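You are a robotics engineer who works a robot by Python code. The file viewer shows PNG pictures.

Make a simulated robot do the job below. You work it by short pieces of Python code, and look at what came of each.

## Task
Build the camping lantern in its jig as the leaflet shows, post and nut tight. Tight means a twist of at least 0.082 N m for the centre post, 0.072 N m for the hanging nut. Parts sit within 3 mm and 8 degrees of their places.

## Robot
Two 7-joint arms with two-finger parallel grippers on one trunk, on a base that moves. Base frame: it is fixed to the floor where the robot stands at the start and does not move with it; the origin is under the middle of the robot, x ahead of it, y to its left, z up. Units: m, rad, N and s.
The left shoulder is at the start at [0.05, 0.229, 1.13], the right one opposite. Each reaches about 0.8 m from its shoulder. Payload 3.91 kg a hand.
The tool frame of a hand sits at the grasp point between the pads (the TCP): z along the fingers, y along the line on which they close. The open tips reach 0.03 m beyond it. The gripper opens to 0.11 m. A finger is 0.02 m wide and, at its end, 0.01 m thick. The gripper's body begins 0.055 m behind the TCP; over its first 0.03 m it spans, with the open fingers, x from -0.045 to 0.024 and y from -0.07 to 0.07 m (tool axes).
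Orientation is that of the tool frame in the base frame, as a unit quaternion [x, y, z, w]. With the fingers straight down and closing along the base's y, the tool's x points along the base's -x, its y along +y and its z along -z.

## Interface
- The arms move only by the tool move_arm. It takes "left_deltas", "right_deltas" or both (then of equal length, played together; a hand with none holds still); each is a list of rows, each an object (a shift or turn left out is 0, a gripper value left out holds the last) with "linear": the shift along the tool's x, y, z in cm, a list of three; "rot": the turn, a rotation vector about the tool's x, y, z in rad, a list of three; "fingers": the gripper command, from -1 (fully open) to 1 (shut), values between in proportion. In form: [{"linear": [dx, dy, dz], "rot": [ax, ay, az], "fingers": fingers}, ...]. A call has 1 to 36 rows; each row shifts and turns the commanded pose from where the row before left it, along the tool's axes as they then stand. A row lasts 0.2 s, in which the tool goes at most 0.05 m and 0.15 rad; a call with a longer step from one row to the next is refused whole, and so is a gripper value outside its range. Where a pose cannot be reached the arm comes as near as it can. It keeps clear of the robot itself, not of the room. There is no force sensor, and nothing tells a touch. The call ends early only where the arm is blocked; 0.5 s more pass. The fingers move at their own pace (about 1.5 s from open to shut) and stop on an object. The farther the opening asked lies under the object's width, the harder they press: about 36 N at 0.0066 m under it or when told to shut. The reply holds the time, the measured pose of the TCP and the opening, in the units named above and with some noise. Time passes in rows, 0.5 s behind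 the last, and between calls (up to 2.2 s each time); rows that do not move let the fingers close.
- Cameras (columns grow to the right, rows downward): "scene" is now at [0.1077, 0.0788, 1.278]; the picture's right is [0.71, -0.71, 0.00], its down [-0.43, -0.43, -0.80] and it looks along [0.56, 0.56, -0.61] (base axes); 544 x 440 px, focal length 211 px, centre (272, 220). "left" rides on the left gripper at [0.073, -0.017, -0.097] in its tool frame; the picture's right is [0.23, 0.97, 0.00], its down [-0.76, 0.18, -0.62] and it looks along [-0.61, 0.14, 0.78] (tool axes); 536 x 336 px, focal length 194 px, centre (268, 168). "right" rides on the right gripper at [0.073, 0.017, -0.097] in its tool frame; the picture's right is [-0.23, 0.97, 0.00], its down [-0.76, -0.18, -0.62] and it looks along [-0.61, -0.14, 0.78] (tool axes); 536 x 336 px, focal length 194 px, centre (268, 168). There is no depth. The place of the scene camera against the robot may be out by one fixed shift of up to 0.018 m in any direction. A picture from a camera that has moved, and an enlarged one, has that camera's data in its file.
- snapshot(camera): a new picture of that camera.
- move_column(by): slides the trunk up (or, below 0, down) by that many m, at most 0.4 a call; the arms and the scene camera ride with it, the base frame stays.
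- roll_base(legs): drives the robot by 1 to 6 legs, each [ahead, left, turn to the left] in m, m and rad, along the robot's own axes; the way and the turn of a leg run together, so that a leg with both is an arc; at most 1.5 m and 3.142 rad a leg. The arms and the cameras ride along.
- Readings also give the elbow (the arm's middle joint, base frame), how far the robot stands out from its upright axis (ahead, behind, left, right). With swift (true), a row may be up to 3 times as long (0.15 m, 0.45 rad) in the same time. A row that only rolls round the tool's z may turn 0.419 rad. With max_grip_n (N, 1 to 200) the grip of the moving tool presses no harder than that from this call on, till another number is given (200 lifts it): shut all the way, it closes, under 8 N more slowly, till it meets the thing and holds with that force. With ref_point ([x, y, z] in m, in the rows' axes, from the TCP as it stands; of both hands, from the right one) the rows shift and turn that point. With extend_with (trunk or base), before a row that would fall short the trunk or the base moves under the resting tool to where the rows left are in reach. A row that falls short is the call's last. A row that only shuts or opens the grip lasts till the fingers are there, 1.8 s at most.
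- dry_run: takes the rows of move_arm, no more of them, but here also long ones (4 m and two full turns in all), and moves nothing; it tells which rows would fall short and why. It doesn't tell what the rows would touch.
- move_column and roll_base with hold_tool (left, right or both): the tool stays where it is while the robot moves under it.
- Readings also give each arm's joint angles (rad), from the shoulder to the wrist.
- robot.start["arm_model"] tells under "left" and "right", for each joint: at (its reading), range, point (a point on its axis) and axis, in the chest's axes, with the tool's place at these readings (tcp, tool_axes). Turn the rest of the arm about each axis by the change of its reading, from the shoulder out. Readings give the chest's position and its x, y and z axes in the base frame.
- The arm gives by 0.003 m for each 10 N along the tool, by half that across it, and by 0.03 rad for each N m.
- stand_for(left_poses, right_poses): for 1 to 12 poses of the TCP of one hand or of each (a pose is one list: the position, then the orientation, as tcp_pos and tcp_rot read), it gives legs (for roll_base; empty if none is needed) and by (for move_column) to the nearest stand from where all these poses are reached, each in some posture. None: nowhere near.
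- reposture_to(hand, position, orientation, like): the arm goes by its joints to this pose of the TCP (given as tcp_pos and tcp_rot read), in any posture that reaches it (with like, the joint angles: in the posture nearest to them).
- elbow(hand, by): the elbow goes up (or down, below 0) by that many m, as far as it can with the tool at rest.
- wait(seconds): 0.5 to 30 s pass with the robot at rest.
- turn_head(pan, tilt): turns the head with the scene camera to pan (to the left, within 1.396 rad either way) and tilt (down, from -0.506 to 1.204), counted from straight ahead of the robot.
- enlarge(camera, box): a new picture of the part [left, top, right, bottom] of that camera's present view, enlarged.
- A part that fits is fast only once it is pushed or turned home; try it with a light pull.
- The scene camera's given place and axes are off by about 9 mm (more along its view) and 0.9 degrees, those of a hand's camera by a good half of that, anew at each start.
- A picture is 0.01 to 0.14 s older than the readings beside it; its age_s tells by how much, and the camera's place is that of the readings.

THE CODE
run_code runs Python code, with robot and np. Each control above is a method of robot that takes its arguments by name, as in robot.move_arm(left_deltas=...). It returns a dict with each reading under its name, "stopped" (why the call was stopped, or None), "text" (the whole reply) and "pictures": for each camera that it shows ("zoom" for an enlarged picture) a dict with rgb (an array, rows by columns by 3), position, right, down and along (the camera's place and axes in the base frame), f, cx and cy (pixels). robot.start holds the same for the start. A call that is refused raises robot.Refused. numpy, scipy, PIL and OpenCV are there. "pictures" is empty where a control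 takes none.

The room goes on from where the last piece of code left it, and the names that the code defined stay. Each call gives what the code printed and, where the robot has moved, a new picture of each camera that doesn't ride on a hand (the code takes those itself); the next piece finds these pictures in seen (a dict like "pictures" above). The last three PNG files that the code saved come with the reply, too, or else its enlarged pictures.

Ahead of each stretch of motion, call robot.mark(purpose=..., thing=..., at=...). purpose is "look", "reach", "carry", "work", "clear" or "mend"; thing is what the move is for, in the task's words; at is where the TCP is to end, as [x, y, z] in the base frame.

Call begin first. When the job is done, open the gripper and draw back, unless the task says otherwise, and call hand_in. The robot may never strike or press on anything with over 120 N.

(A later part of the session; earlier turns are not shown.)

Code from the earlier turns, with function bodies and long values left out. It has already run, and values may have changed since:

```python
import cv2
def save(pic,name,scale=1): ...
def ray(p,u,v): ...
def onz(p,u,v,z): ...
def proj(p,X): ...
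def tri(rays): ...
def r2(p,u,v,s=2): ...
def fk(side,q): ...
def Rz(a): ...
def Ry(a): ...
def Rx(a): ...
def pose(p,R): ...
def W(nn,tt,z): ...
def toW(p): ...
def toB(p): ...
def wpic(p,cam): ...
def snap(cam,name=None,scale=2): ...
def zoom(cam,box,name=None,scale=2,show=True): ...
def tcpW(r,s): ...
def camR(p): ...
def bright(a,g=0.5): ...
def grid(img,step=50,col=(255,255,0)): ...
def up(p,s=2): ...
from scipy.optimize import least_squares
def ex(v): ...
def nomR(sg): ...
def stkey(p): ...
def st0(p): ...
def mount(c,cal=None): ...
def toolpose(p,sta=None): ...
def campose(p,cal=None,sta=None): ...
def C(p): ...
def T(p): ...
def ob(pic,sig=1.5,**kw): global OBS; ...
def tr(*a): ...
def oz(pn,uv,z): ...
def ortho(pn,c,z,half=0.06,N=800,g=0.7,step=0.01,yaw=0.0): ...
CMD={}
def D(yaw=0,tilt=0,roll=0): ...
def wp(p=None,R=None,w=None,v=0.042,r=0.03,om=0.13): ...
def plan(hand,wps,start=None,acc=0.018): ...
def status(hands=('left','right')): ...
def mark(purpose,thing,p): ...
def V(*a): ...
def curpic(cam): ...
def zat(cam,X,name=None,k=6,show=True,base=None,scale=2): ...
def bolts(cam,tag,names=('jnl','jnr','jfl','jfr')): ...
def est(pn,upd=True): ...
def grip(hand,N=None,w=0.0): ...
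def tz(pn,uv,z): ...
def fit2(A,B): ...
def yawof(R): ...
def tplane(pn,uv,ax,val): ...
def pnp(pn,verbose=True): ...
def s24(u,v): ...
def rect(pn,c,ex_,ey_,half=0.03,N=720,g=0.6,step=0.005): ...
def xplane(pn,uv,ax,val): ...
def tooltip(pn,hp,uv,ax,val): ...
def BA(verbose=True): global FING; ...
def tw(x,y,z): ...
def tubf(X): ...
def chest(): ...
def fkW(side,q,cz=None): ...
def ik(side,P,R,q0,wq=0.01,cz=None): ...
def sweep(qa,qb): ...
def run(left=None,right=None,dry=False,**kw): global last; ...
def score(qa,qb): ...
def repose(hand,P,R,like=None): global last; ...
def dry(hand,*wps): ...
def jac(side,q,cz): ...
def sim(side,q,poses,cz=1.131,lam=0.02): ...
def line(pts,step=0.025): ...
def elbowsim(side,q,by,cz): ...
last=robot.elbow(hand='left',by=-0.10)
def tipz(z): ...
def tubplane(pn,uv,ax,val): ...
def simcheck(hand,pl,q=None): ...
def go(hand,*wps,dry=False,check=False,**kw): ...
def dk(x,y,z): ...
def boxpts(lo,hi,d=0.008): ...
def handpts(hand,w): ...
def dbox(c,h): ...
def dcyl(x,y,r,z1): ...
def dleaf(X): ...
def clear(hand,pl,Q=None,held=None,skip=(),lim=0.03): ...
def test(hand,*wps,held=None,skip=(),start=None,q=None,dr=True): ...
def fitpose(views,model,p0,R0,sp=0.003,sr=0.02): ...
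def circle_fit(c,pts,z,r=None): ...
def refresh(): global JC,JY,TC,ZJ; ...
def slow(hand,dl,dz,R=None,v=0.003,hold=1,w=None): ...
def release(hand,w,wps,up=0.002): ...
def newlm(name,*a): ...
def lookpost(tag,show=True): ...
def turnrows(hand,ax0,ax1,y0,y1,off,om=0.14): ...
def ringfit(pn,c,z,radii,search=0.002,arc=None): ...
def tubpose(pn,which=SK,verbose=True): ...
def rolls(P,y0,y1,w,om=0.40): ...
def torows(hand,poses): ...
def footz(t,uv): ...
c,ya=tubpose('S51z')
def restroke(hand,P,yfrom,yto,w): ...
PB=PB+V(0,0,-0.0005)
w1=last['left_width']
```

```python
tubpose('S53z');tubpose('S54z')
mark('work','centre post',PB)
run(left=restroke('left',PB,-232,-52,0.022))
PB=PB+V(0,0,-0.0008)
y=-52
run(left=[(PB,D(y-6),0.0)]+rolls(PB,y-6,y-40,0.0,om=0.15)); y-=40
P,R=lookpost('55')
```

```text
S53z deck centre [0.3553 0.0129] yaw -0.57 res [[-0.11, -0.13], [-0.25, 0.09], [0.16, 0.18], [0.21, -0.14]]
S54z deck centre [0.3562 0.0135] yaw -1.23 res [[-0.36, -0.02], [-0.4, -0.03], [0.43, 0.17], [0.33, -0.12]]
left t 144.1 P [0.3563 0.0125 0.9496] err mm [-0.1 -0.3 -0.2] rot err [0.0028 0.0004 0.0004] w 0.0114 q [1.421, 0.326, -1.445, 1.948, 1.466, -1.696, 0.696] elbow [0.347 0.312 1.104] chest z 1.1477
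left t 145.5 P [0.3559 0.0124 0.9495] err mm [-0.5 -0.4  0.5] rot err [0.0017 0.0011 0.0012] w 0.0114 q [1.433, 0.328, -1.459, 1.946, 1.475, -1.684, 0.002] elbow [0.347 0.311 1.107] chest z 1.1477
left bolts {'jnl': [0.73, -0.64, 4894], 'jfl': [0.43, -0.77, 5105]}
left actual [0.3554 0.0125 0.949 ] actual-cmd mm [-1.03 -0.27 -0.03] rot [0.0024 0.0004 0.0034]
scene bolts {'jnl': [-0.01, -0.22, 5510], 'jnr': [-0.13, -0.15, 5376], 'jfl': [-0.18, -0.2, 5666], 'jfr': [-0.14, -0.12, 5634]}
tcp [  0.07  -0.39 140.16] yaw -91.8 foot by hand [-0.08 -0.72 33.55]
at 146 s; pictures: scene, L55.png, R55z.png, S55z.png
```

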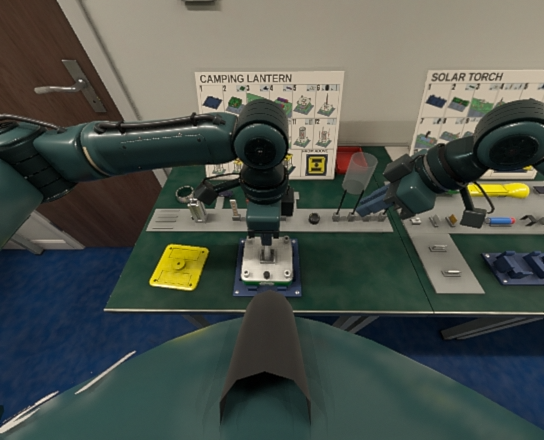

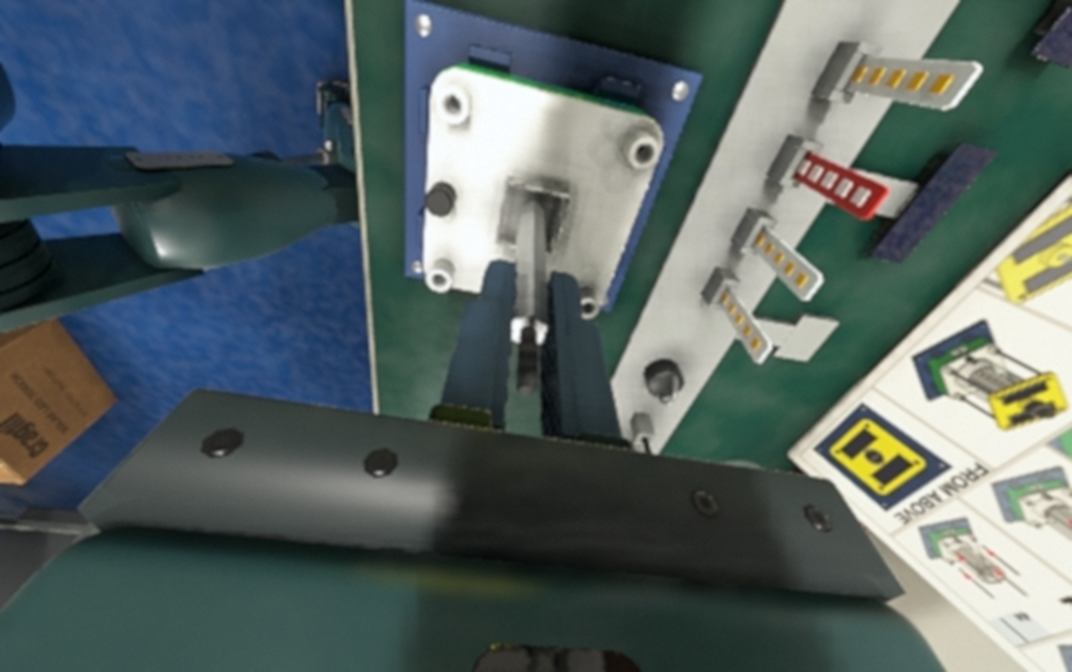

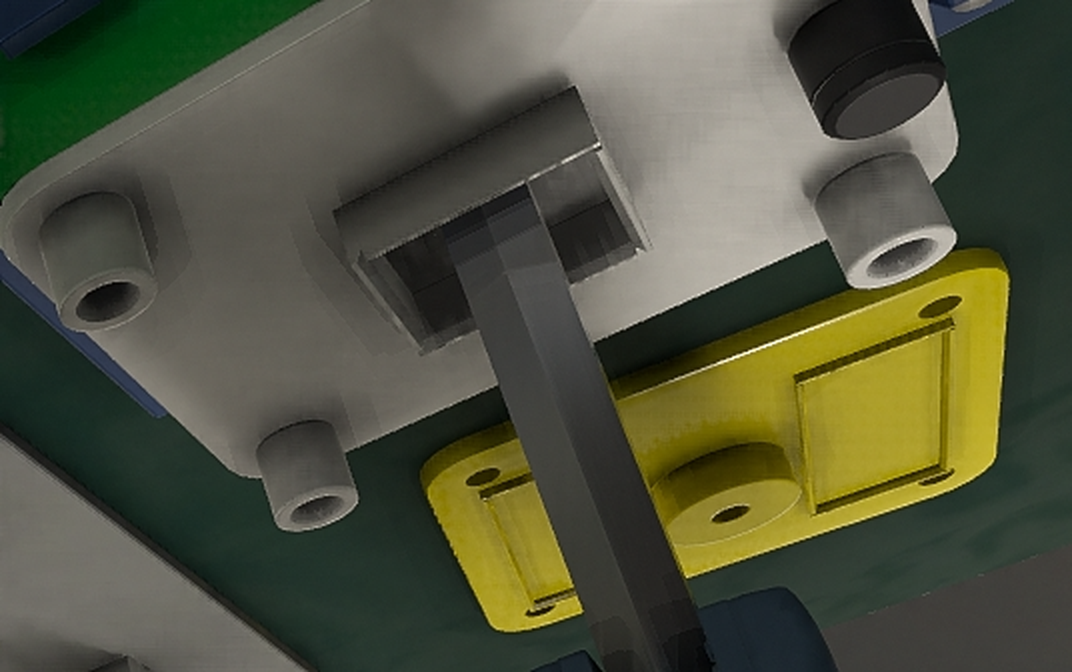

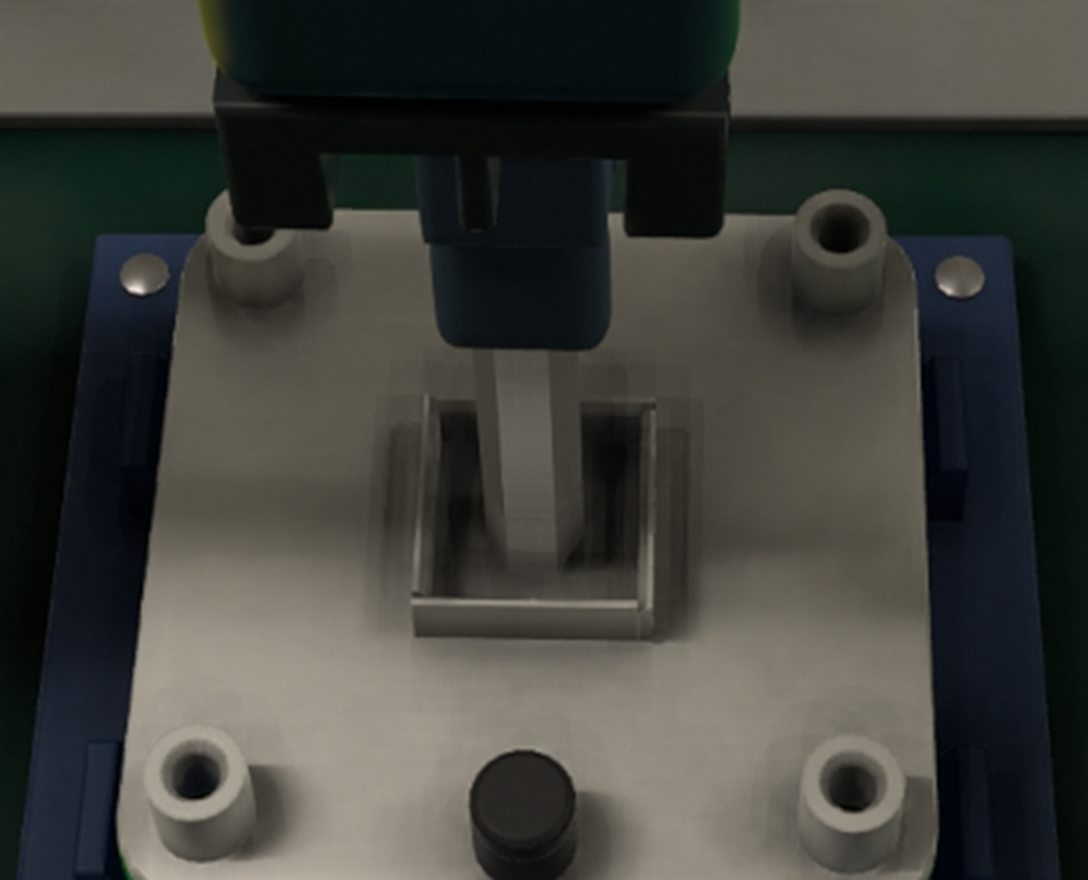

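```python
tubpose('S55z',which=[(-1,1),(-1,-1),(1,-1)])
for i in range(2):
    run(left=rolls(PB,y,y-24,0.0,om=0.15)); y-=24
    if last['left_width']>0.01165: break
P,R=lookpost('56'); print(y); tubpose('S56z')
```

```text
S55z deck centre [0.3556 0.0136] yaw -1.1 res [[-0.07, -0.06], [-0.2, 0.13], [0.27, -0.07]]
left t 146.5 P [0.3555 0.0117 0.9493] err mm [-0.9 -1.1  0.3] rot err [ 0.0038  0.0014 -0.0023] w 0.0114 q [1.471, 0.33, -1.477, 1.946, 1.508, -1.665, -0.419] elbow [0.345 0.311 1.114] chest z 1.1403
left t 147.5 P [0.3551 0.0119 0.9492] err mm [-1.3 -0.9  0.2] rot err [ 0.004   0.0006 -0.0023] w 0.0114 q [1.475, 0.33, -1.48, 1.95, 1.508, -1.662, -0.833] elbow [0.345 0.311 1.112] chest z 1.1402
left bolts {'jnl': [0.72, -0.56, 4898], 'jfr': [0.76, -0.61, 5224]}
left actual [0.3547 0.0124 0.9489] actual-cmd mm [-1.74 -0.44 -0.11] rot [ 0.0032 -0.0011 -0.0005]
scene bolts {'jnl': [-0.05, -0.02, 5576], 'jnr': [-0.15, -0.07, 5386], 'jfl': [-0.21, -0.08, 5650], 'jfr': [-0.11, -0.13, 5736]}
tcp [ -0.64  -0.56 140.07] yaw -140.0 foot by hand [-1.05 -0.52 33.47]
-140
S56z deck centre [0.3561 0.0131] yaw -0.69 res [[-0.23, -0.11], [-0.22, 0.07], [0.28, 0.04], [0.18, 0.0]]
at 147 s; pictures: scene, L56.png, R56z.png, S56z.png
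```

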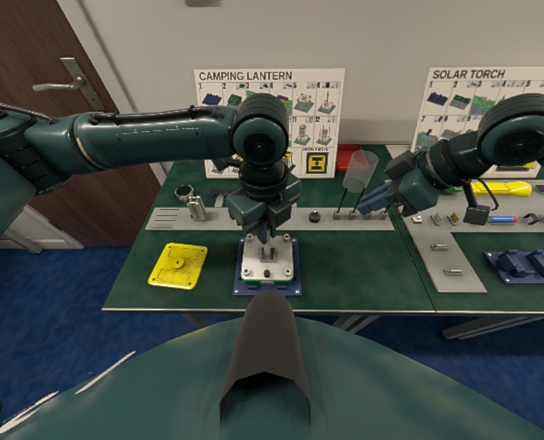

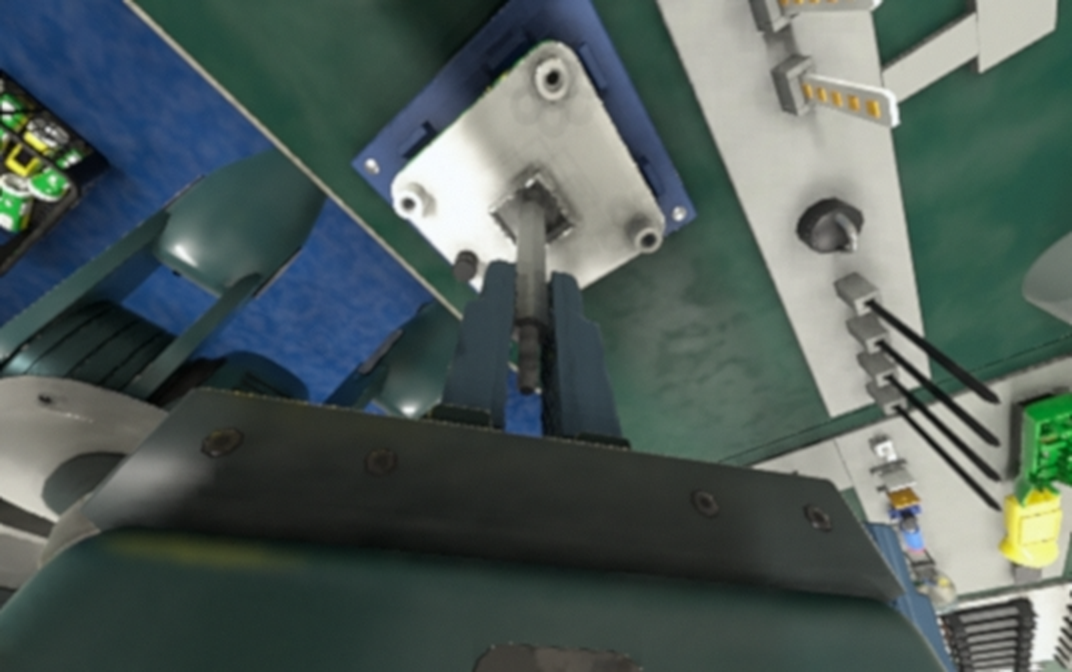

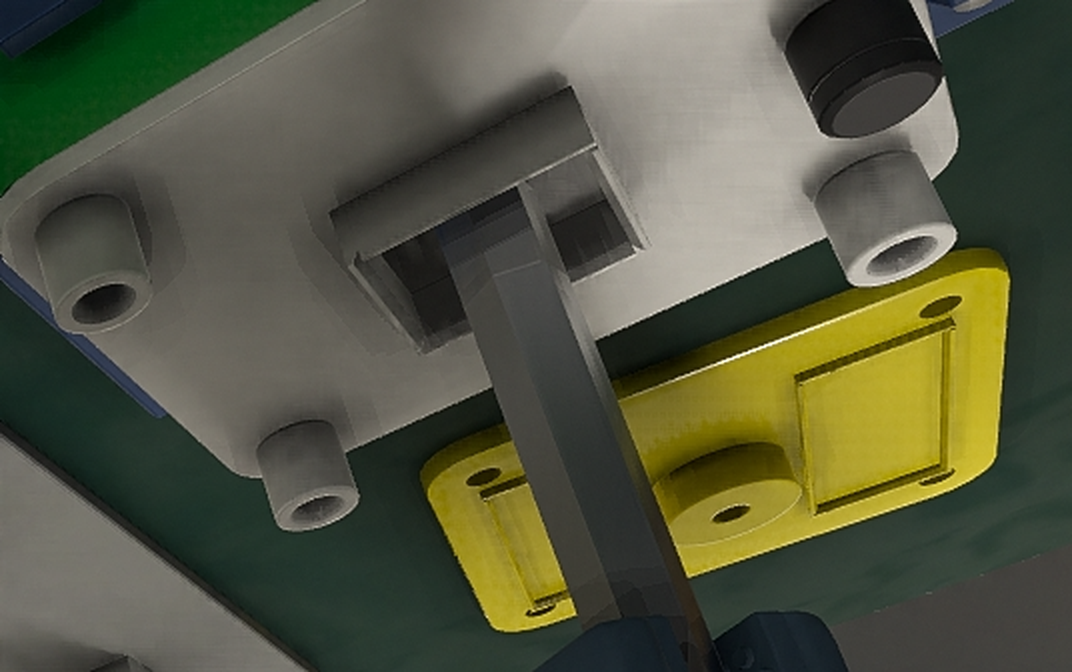

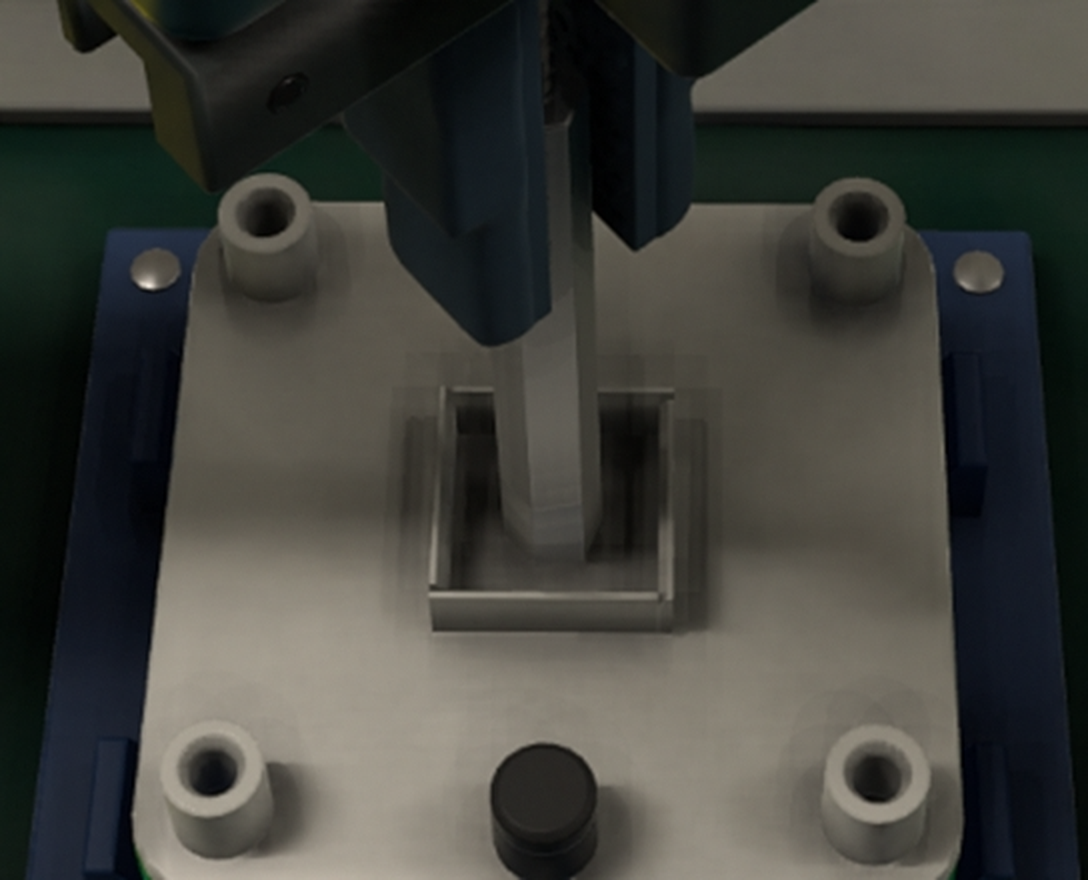

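```python
for i in range(3):
    run(left=rolls(PB,y,y-32,0.0,om=0.15)); y-=32
    if last['left_width']>0.01165: break
P,R=lookpost('57'); print(y); tubpose('S57z')
```

```text
left t 148.6 P [0.3553 0.0131 0.9494] err mm [-1.1  0.3  0.4] rot err [0.0003 0.002  0.001 ] w 0.0114 q [1.485, 0.333, -1.497, 1.95, 1.513, -1.644, -1.389] elbow [0.348 0.312 1.118] chest z 1.1425
left t 149.7 P [0.3556 0.0134 0.9495] err mm [-0.8  0.6  0.5] rot err [ 0.0016  0.0037 -0.0031] w 0.0114 q [1.487, 0.333, -1.499, 1.948, 1.517, -1.642, -1.955] elbow [0.348 0.312 1.118] chest z 1.1426
left t 150.9 P [0.3568 0.0144 0.9484] err mm [ 0.4  1.6 -0.6] rot err [-0.0003  0.0028 -0.0001] w 0.0114 q [1.485, 0.337, -1.515, 1.95, 1.51, -1.625, -2.513] elbow [0.345 0.311 1.126] chest z 1.1475
left bolts {'jnr': [0.49, -0.62, 4893], 'jfl': [0.3, -0.73, 5350]}
left actual [0.3555 0.0137 0.9489] actual-cmd mm [-0.87  0.86 -0.18] rot [ 0.0006  0.0044 -0.0006]
scene bolts {'jnl': [-0.13, -0.19, 5525], 'jnr': [-0.2, -0.13, 5330], 'jfl': [-0.27, -0.1, 5735], 'jfr': [-0.17, -0.1, 5650]}
tcp [  0.22   0.75 140.  ] yaw -236.0 foot by hand [-0.51  1.36 33.4 ]
-236
S57z deck centre [0.3563 0.0128] yaw -0.66 res [[-0.15, -0.09], [-0.22, 0.01], [0.24, 0.12], [0.13, -0.04]]
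at 151 s; pictures: scene, L57.png, R57z.png, S57z.png
```

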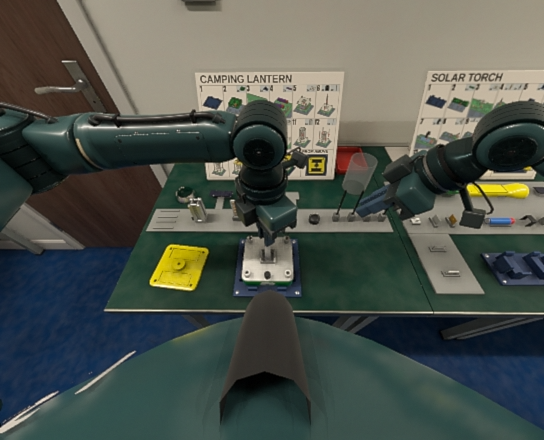

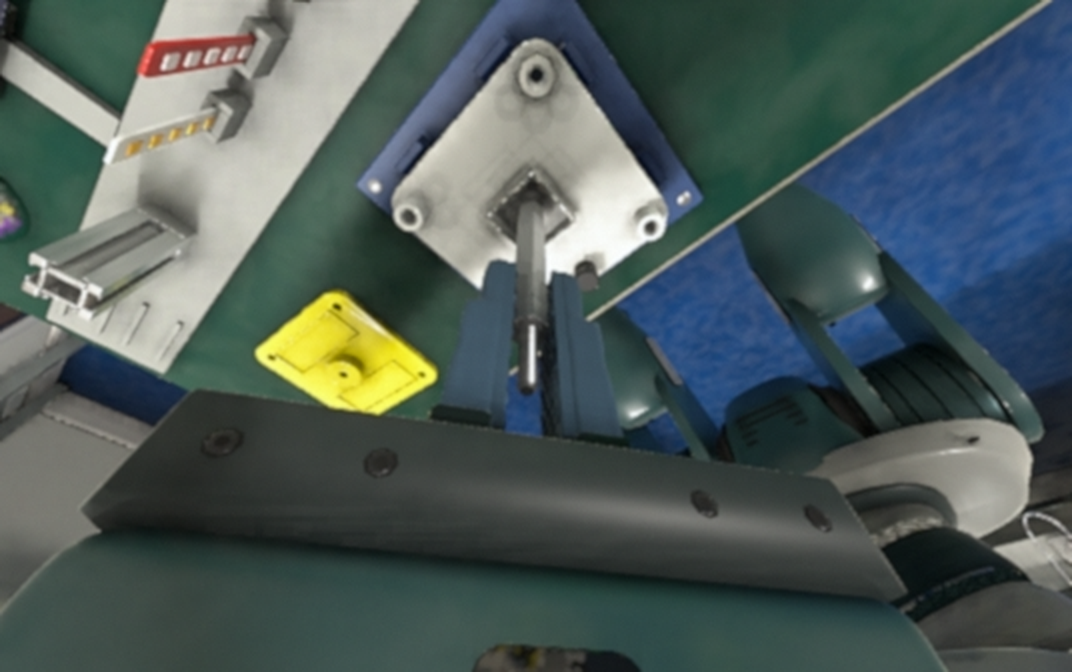

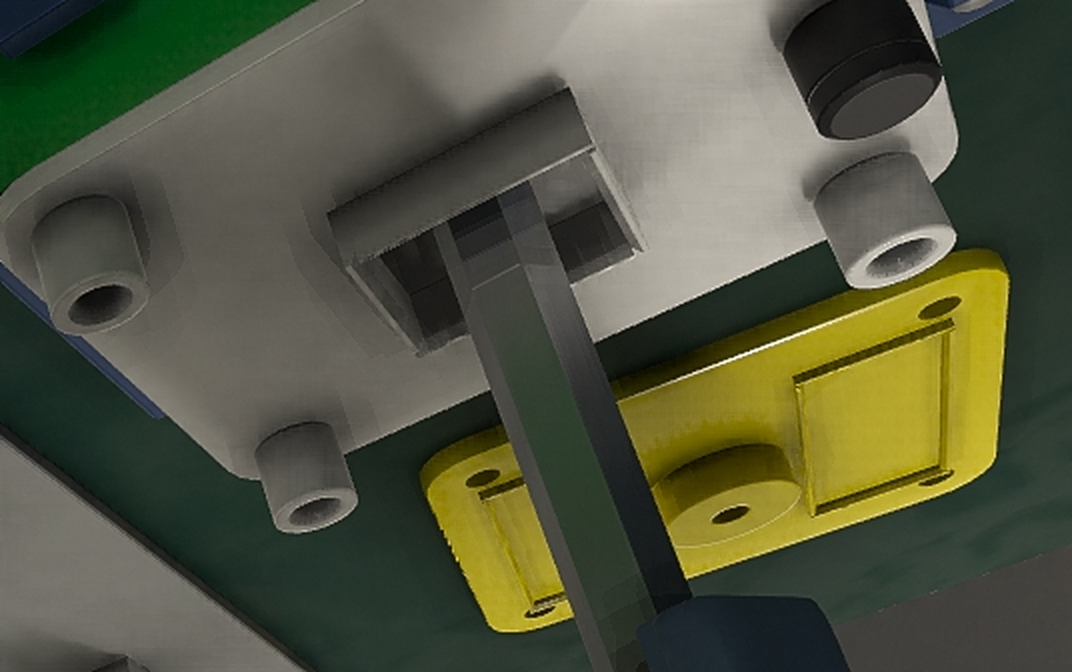

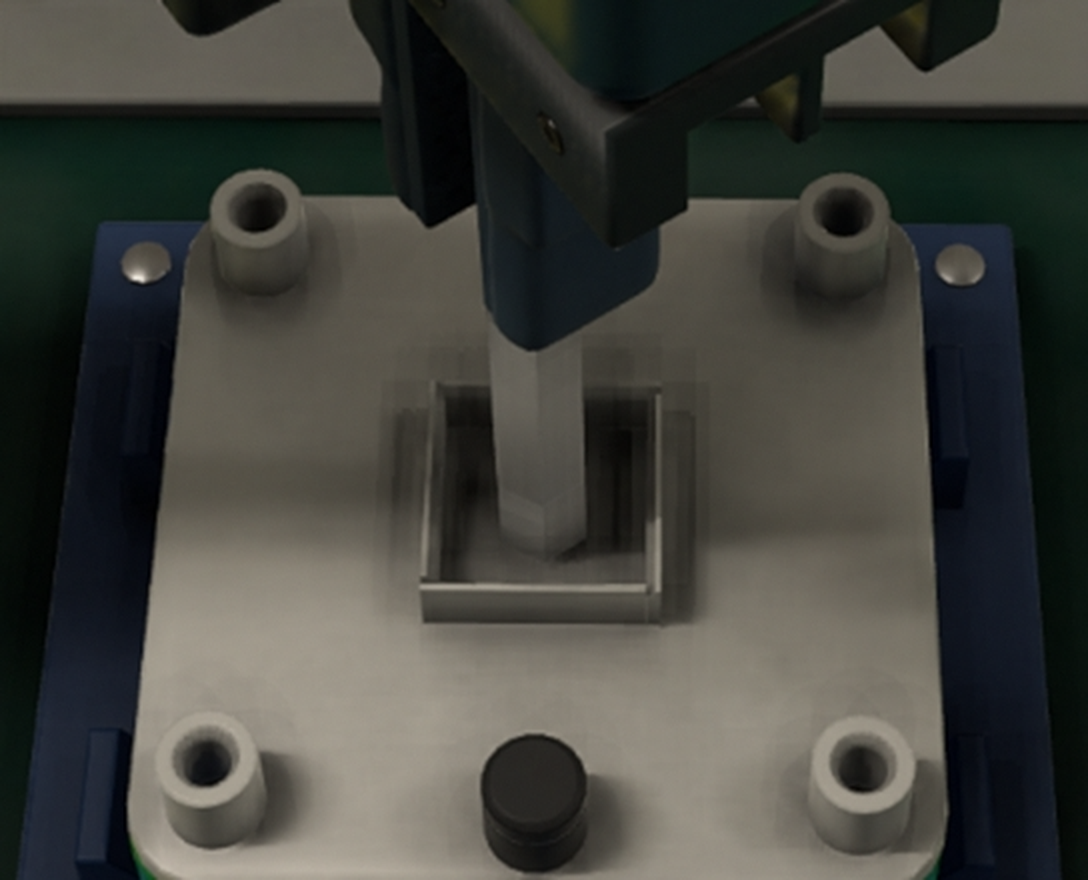

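```python
ims=[];ims2=[]
for t in ['46','47','48','49','50','52','53','54','57']:
    c,ya=tubpose('S'+t+'z',verbose=False,which=[(-1,1),(-1,-1),(1,-1)])
    im=rect('S'+t+'z',V(c[0]-0.0067,c[1],ZJ+0.038),V(0,-1,0),V(0,0,1),half=0.016,N=400,g=0.6,step=0.005); cv2.putText(im,t,(340,390),0,1,(0,255,0),2); ims.append(im)
    im=rect('R'+t+'z',V(c[0],c[1]-0.0058,ZJ+0.048),V(1,0,0),V(0,0,1),half=0.012,N=400,g=0.6,step=0.002); cv2.putText(im,t,(340,390),0,1,(0,255,0),2); ims2.append(im)
save(np.vstack([np.hstack(ims[i:i+3]) for i in (0,3,6)]),'a.png'); save(np.vstack([np.hstack(ims2[i:i+3]) for i in (0,3,6)]),'b.png')
```

```text
at 151 s; pictures: a.png, b.png
```

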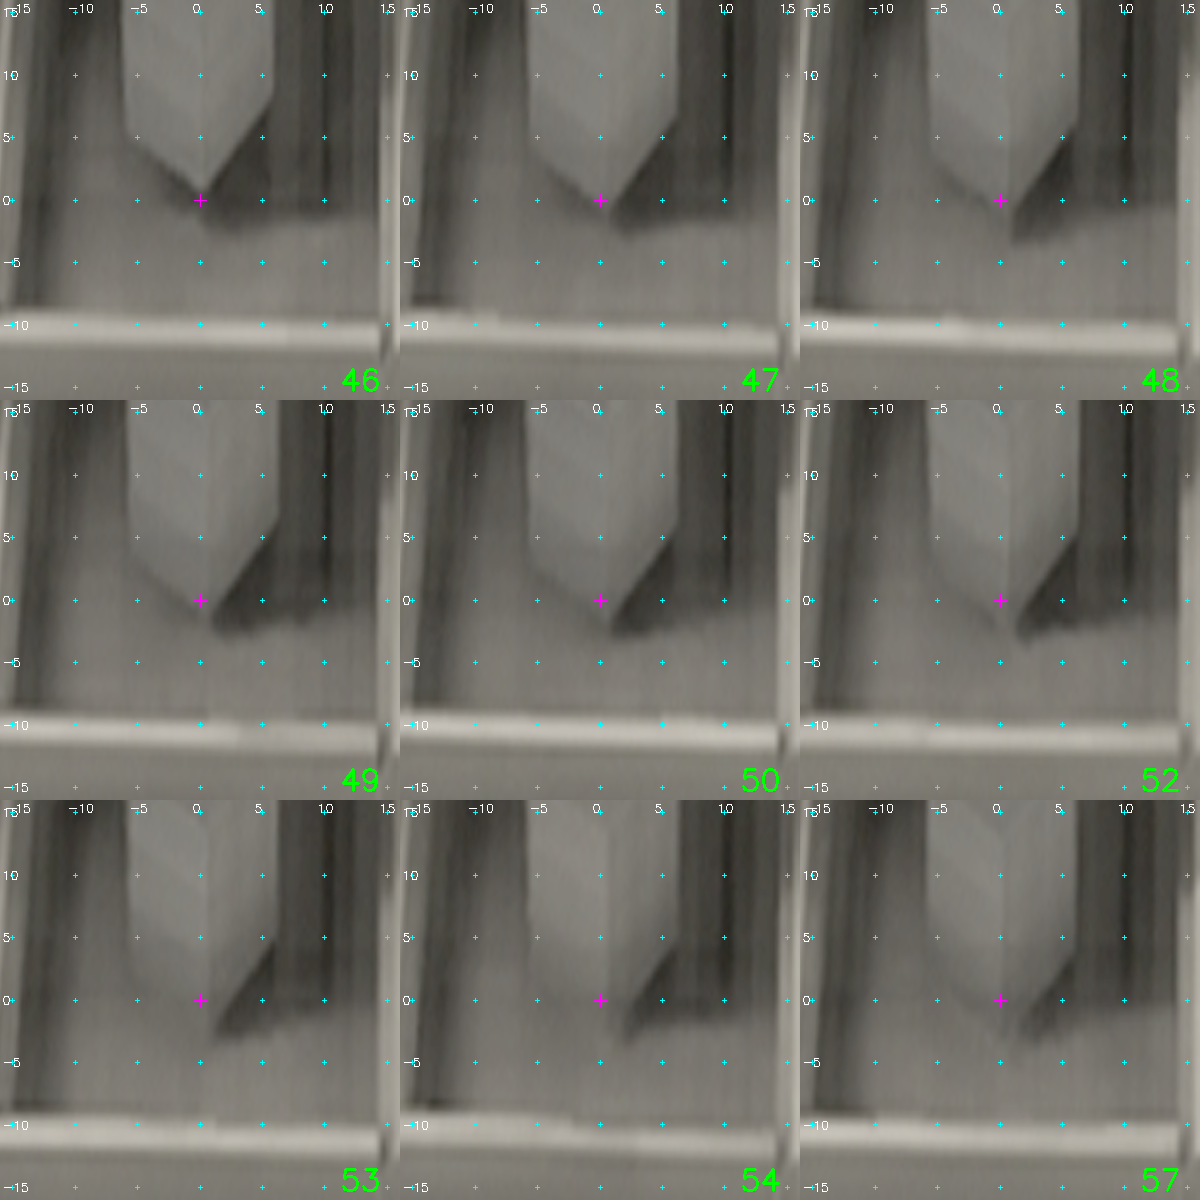

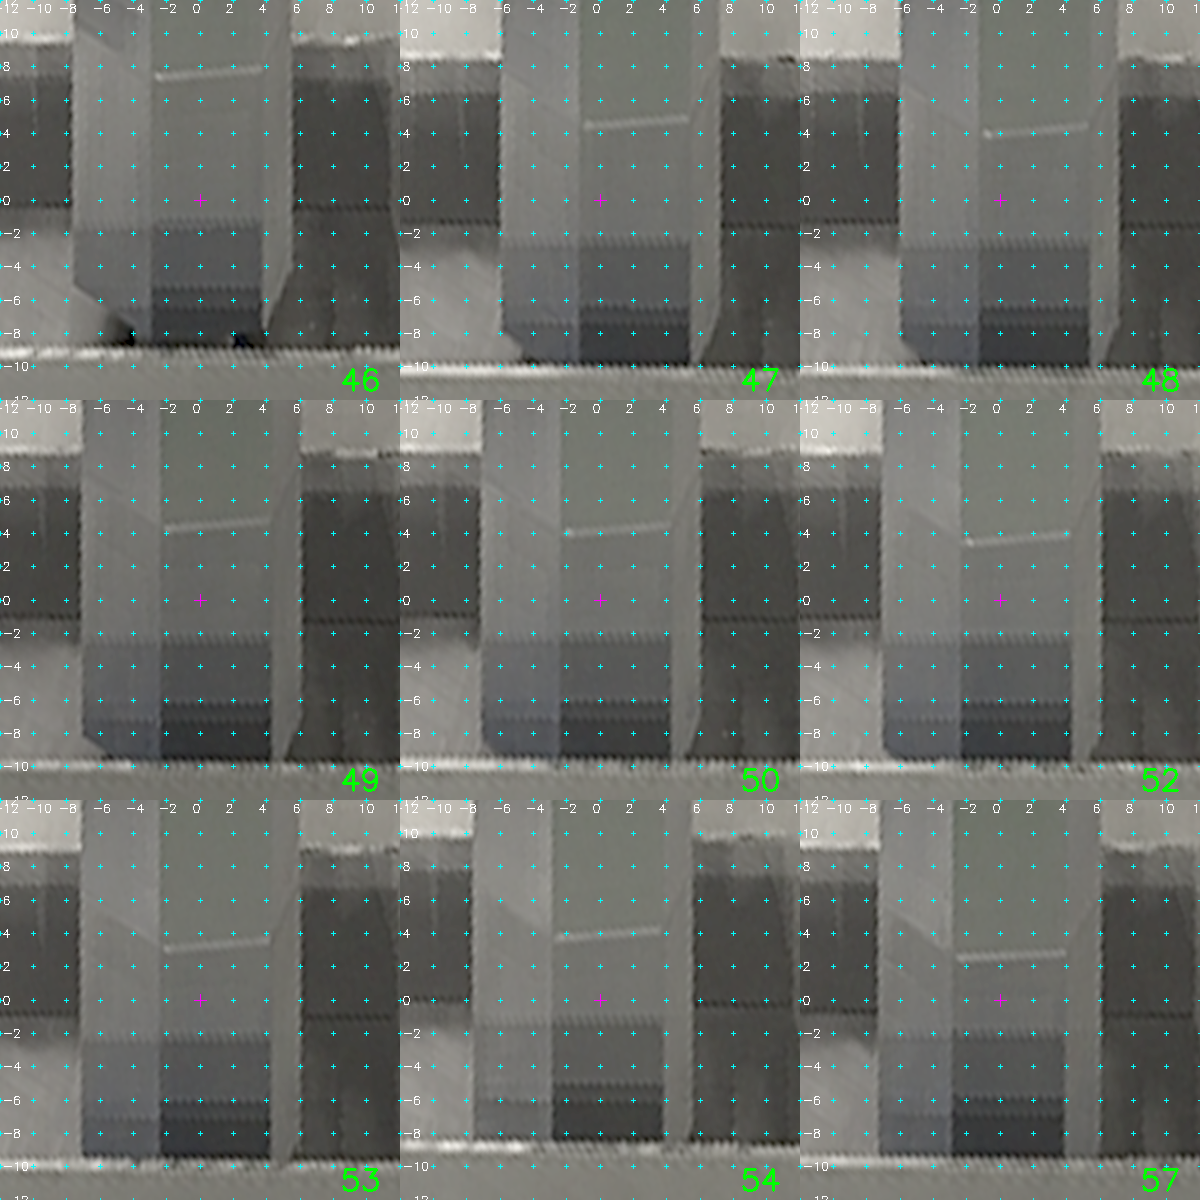

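```python
mark('work','centre post',PB)
run(left=restroke('left',PB,-236,4,0.022)); y=4
PB=PB+V(0,0,-0.0005)
run(left=[(PB,D(y-6),0.0)]+rolls(PB,y-6,y-40,0.0,om=0.15)); y-=40
for i in range(2):
    if last['left_width']>0.01165: break
    run(left=rolls(PB,y,y-40,0.0,om=0.18)); y-=40
P,R=lookpost('58'); print(y); tubpose('S58z')
```

```text
left t 155.0 P [0.3551 0.0145 0.9487] err mm [-1.3  1.7 -0.3] rot err [ 0.0013 -0.0043  0.0049] w 0.0115 q [1.36, 0.321, -1.389, 1.953, 1.424, -1.752, 1.676] elbow [0.346 0.309 1.087] chest z 1.1471
left t 156.4 P [0.3553 0.0143 0.9488] err mm [-1.1  1.5  0.3] rot err [ 0.0017 -0.001   0.0059] w 0.0115 q [1.393, 0.325, -1.421, 1.951, 1.449, -1.721, 0.983] elbow [0.346 0.31  1.095] chest z 1.1466
left t 157.6 P [0.356  0.0124 0.9485] err mm [-0.4 -0.4 -0. ] rot err [0.0043 0.0011 0.0073] w 0.0117 q [1.41, 0.323, -1.436, 1.944, 1.461, -1.707, 0.284] elbow [0.343 0.31  1.099] chest z 1.1466
left bolts {'jnr': [-0.01, 0.57, 5075], 'jfl': [-0.16, 0.37, 5108]}
left actual [0.356  0.0121 0.9484] actual-cmd mm [-0.42 -0.73 -0.11] rot [0.0045 0.0028 0.0086]
scene bolts {'jnl': [-0.04, -0.09, 5516], 'jnr': [-0.15, -0.06, 5391], 'jfl': [-0.18, -0.11, 5641], 'jfr': [-0.12, -0.04, 5604]}
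tcp [  0.68  -0.84 139.57] yaw -75.5 foot by hand [ 0.44 -0.97 32.97]
-76
S58z deck centre [0.3564 0.0125] yaw -0.85 res [[-0.22, -0.19], [-0.37, -0.14], [0.56, 0.31], [0.03, 0.02]]
at 158 s; pictures: scene, L58.png, R58z.png, S58z.png
```

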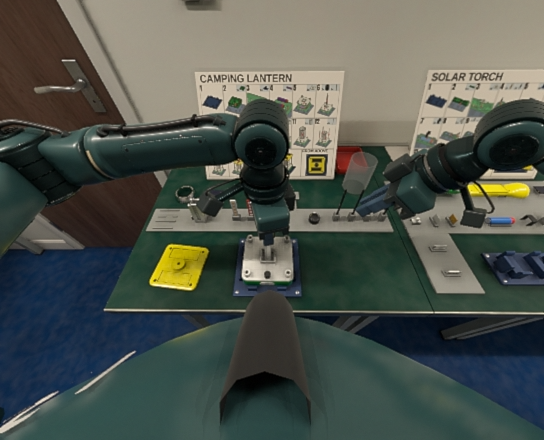

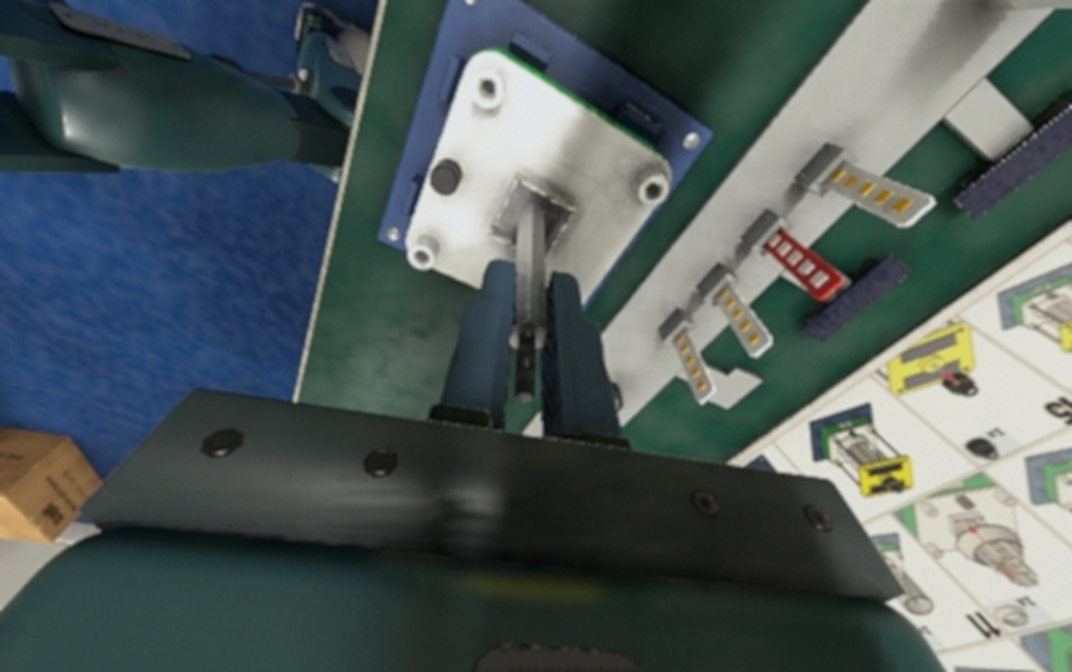

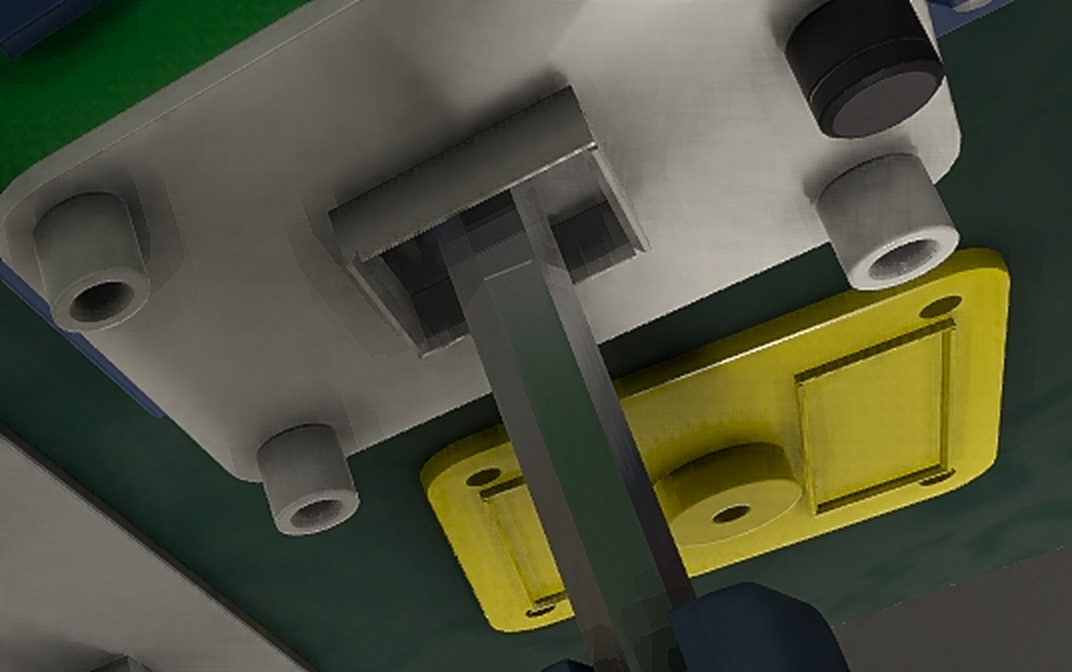

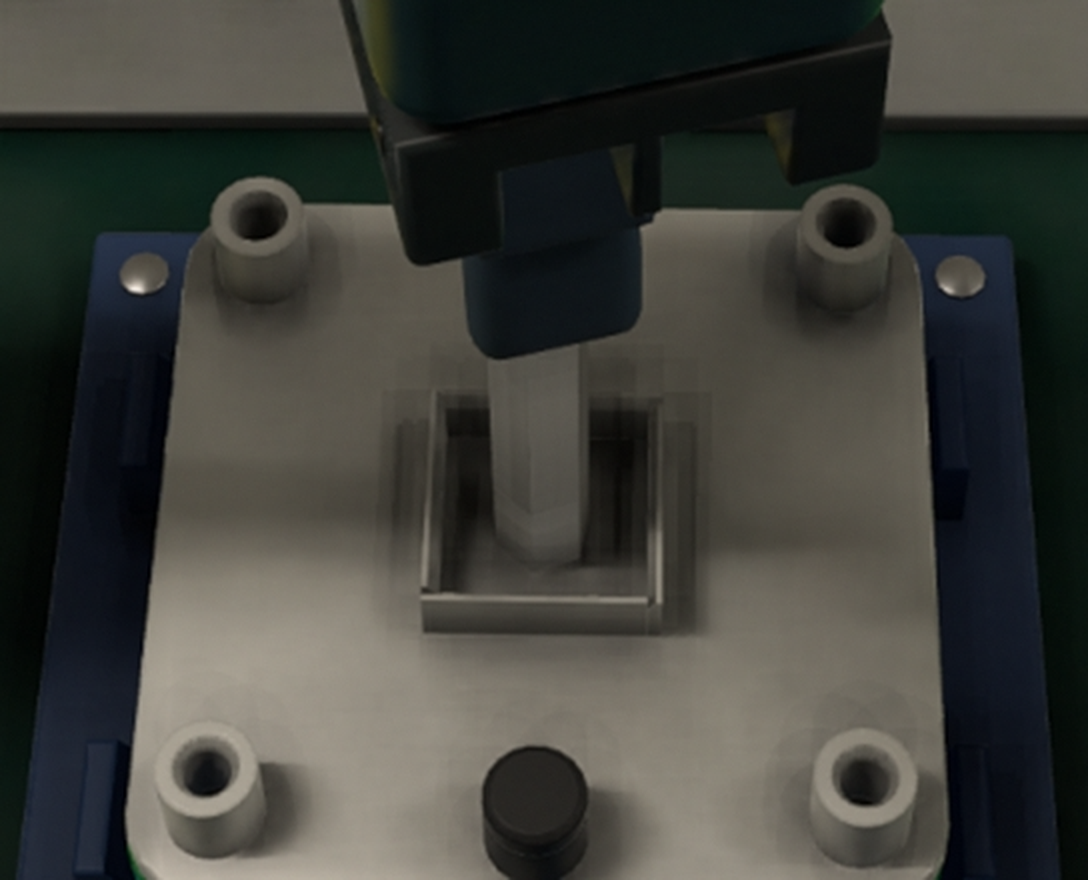

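```python
run(left=rolls(PB,y,y-15,0.0,om=0.09)); y-=15
P,R=lookpost('59'); print(y); tubpose('S59z')
```

```text
left t 158.5 P [0.3558 0.0127 0.948 ] err mm [-0.6 -0.1 -0.5] rot err [ 0.0022 -0.0034  0.0065] w 0.0125 q [1.419, 0.328, -1.456, 1.948, 1.463, -1.686, 0.024] elbow [0.348 0.312 1.106] chest z 1.1478
left bolts {'jnl': [0.38, -0.48, 4892], 'jfl': [0.31, -0.44, 5106]}
left actual [0.3552 0.0125 0.9482] actual-cmd mm [-1.19 -0.35 -0.3 ] rot [ 0.0024 -0.0005  0.008 ]
scene bolts {'jnl': [-0.04, -0.2, 5501], 'jnr': [-0.13, -0.06, 5413], 'jfl': [-0.17, -0.07, 5639], 'jfr': [-0.13, -0.2, 5663]}
tcp [ -0.09  -0.46 139.39] yaw -90.5 foot by hand [-0.15 -0.81 32.78]
-91
S59z deck centre [0.3556 0.0133] yaw -1.21 res [[-0.07, -0.16], [-0.29, 0.05], [0.18, 0.18], [0.18, -0.08]]
at 158 s; pictures: scene, L59.png, R59z.png, S59z.png
```

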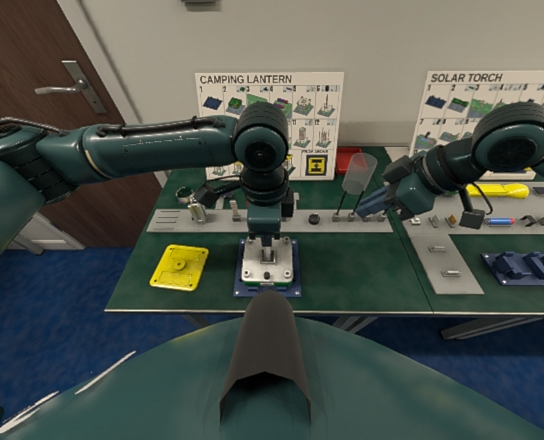

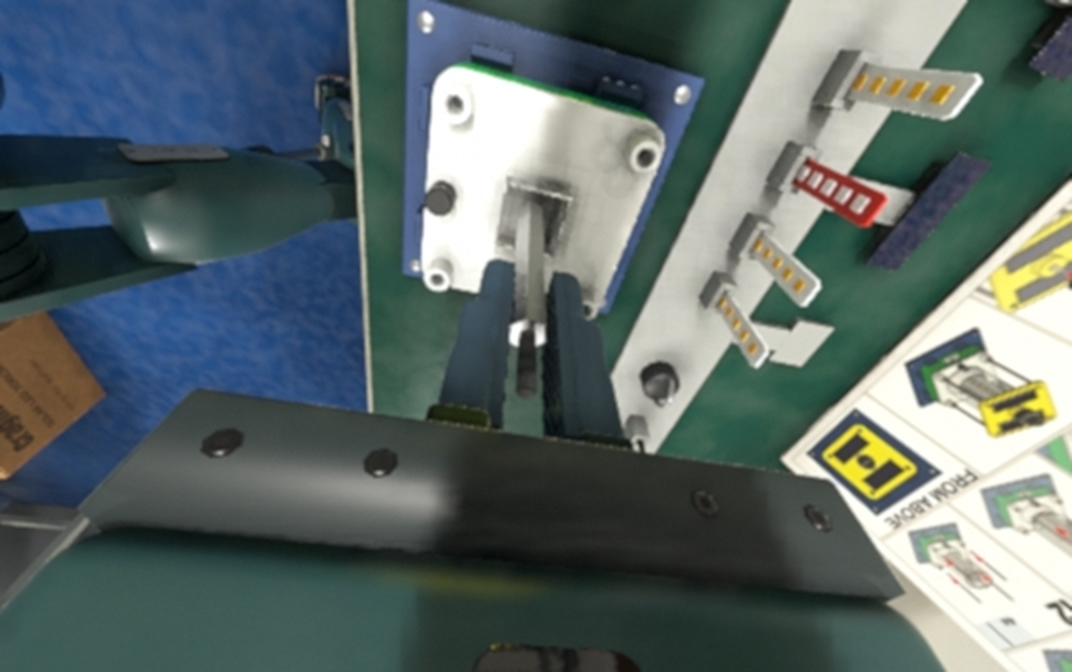

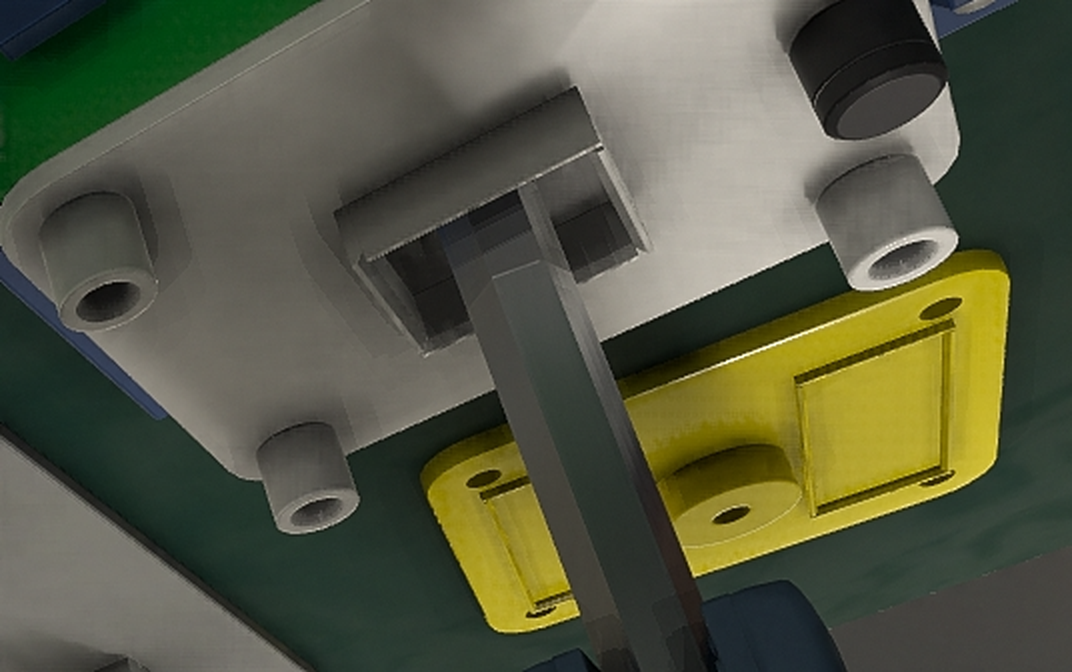

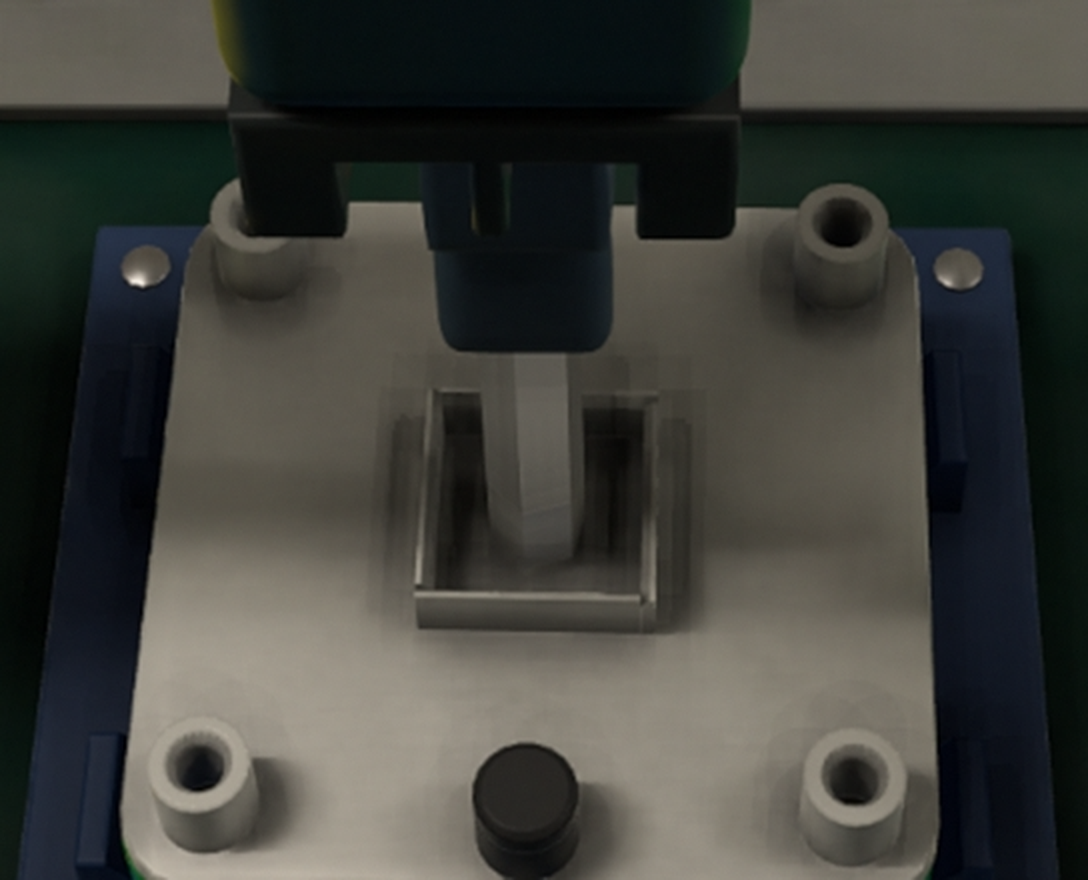

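```python
A=[snap('left') for i in range(3)]
q_before=[last['left_joint angles']]
mark('clear','centre post',PB)
run(left=[(PB,D(y),0.03)])
Bq=[snap('left') for i in range(3)]
def regrot(a,b):
    ga=cv2.cvtColor(a['rgb'],cv2.COLOR_RGB2GRAY);gb=cv2.cvtColor(b['rgb'],cv2.COLOR_RGB2GRAY)
    m=np.zeros_like(ga);m[:185]=255;m[110:,205:335]=0;m[:,:185]=0;m[:160,200:335]=0
    p0=cv2.goodFeaturesToTrack(ga,200,0.02,4,mask=m);p1,st,_=cv2.calcOpticalFlowPyrLK(ga,gb,p0,None,winSize=(11,11),maxLevel=1)
    p0=p0[st[:,0]==1,0]+0.5;p1=p1[st[:,0]==1,0]+0.5
    ca=C(a);X=np.array([onz(ca,u,v,0.81) for u,v in p0]);ok=(X[:,0]<0.62)&(X[:,0]>0.3);X=X[ok];p1=p1[ok]
    P,R=toolpose(a)
    def res(d):
        c=dict(ca);Rr=ex(d[3:]);c['position']=P+d[:3]+Rr@(ca['position']-P)
        for k in('right','down','along'):c[k]=Rr@ca[k]
        return np.concatenate([(proj(c,X)-p1).ravel()/0.1,d[:3]/0.001,d[3:]/0.005])
    s=least_squares(res,np.zeros(6),x_scale=0.001,loss='soft_l1');return len(X),(s.x*1000).round(2)
for a,b in zip(A,Bq): print(regrot(a,b))
print(regrot(A[0],A[1]))
P,R=lookpost('60'); tubpose('S60z')
```

```text
left t 159.0 P [0.3561 0.012  0.9485] err mm [-0.3 -0.8 -0. ] rot err [0.0017 0.0011 0.002 ] w 0.0304 q [1.419, 0.328, -1.454, 1.944, 1.463, -1.686, 0.014] elbow [0.347 0.313 1.108] chest z 1.1478
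(136, array([ 0.52,  0.02, -1.76, -1.42, -8.58, -5.73]))
(135, array([  0.08,   1.03,  -3.02,  -5.53, -13.83,  -8.66]))
(136, array([ 0.4 ,  0.22, -1.76, -2.14, -9.11, -6.28]))
(140, array([ 0.16, -0.23,  0.3 ,  1.  ,  1.37,  0.57]))
left bolts {'jnl': [-0.44, -0.61, 4902], 'jfl': [-0.49, -0.42, 5136]}
left actual [0.3565 0.0124 0.9484] actual-cmd mm [ 0.05 -0.41 -0.14] rot [ 0.0018 -0.0002  0.0028]
scene bolts {'jnl': [-0.0, -0.18, 5481], 'jnr': [-0.09, -0.01, 5424], 'jfl': [-0.13, -0.05, 5603], 'jfr': [-0.14, -0.14, 5704]}
tcp [  1.15  -0.52 139.54] yaw -90.8 foot by hand [ 1.07 -0.93 32.94]
S60z deck centre [0.3555 0.0133] yaw -1.11 res [[-0.06, -0.12], [-0.23, 0.11], [0.08, 0.16], [0.21, -0.15]]
at 159 s; pictures: scene, L60.png, R60z.png, S60z.png
```

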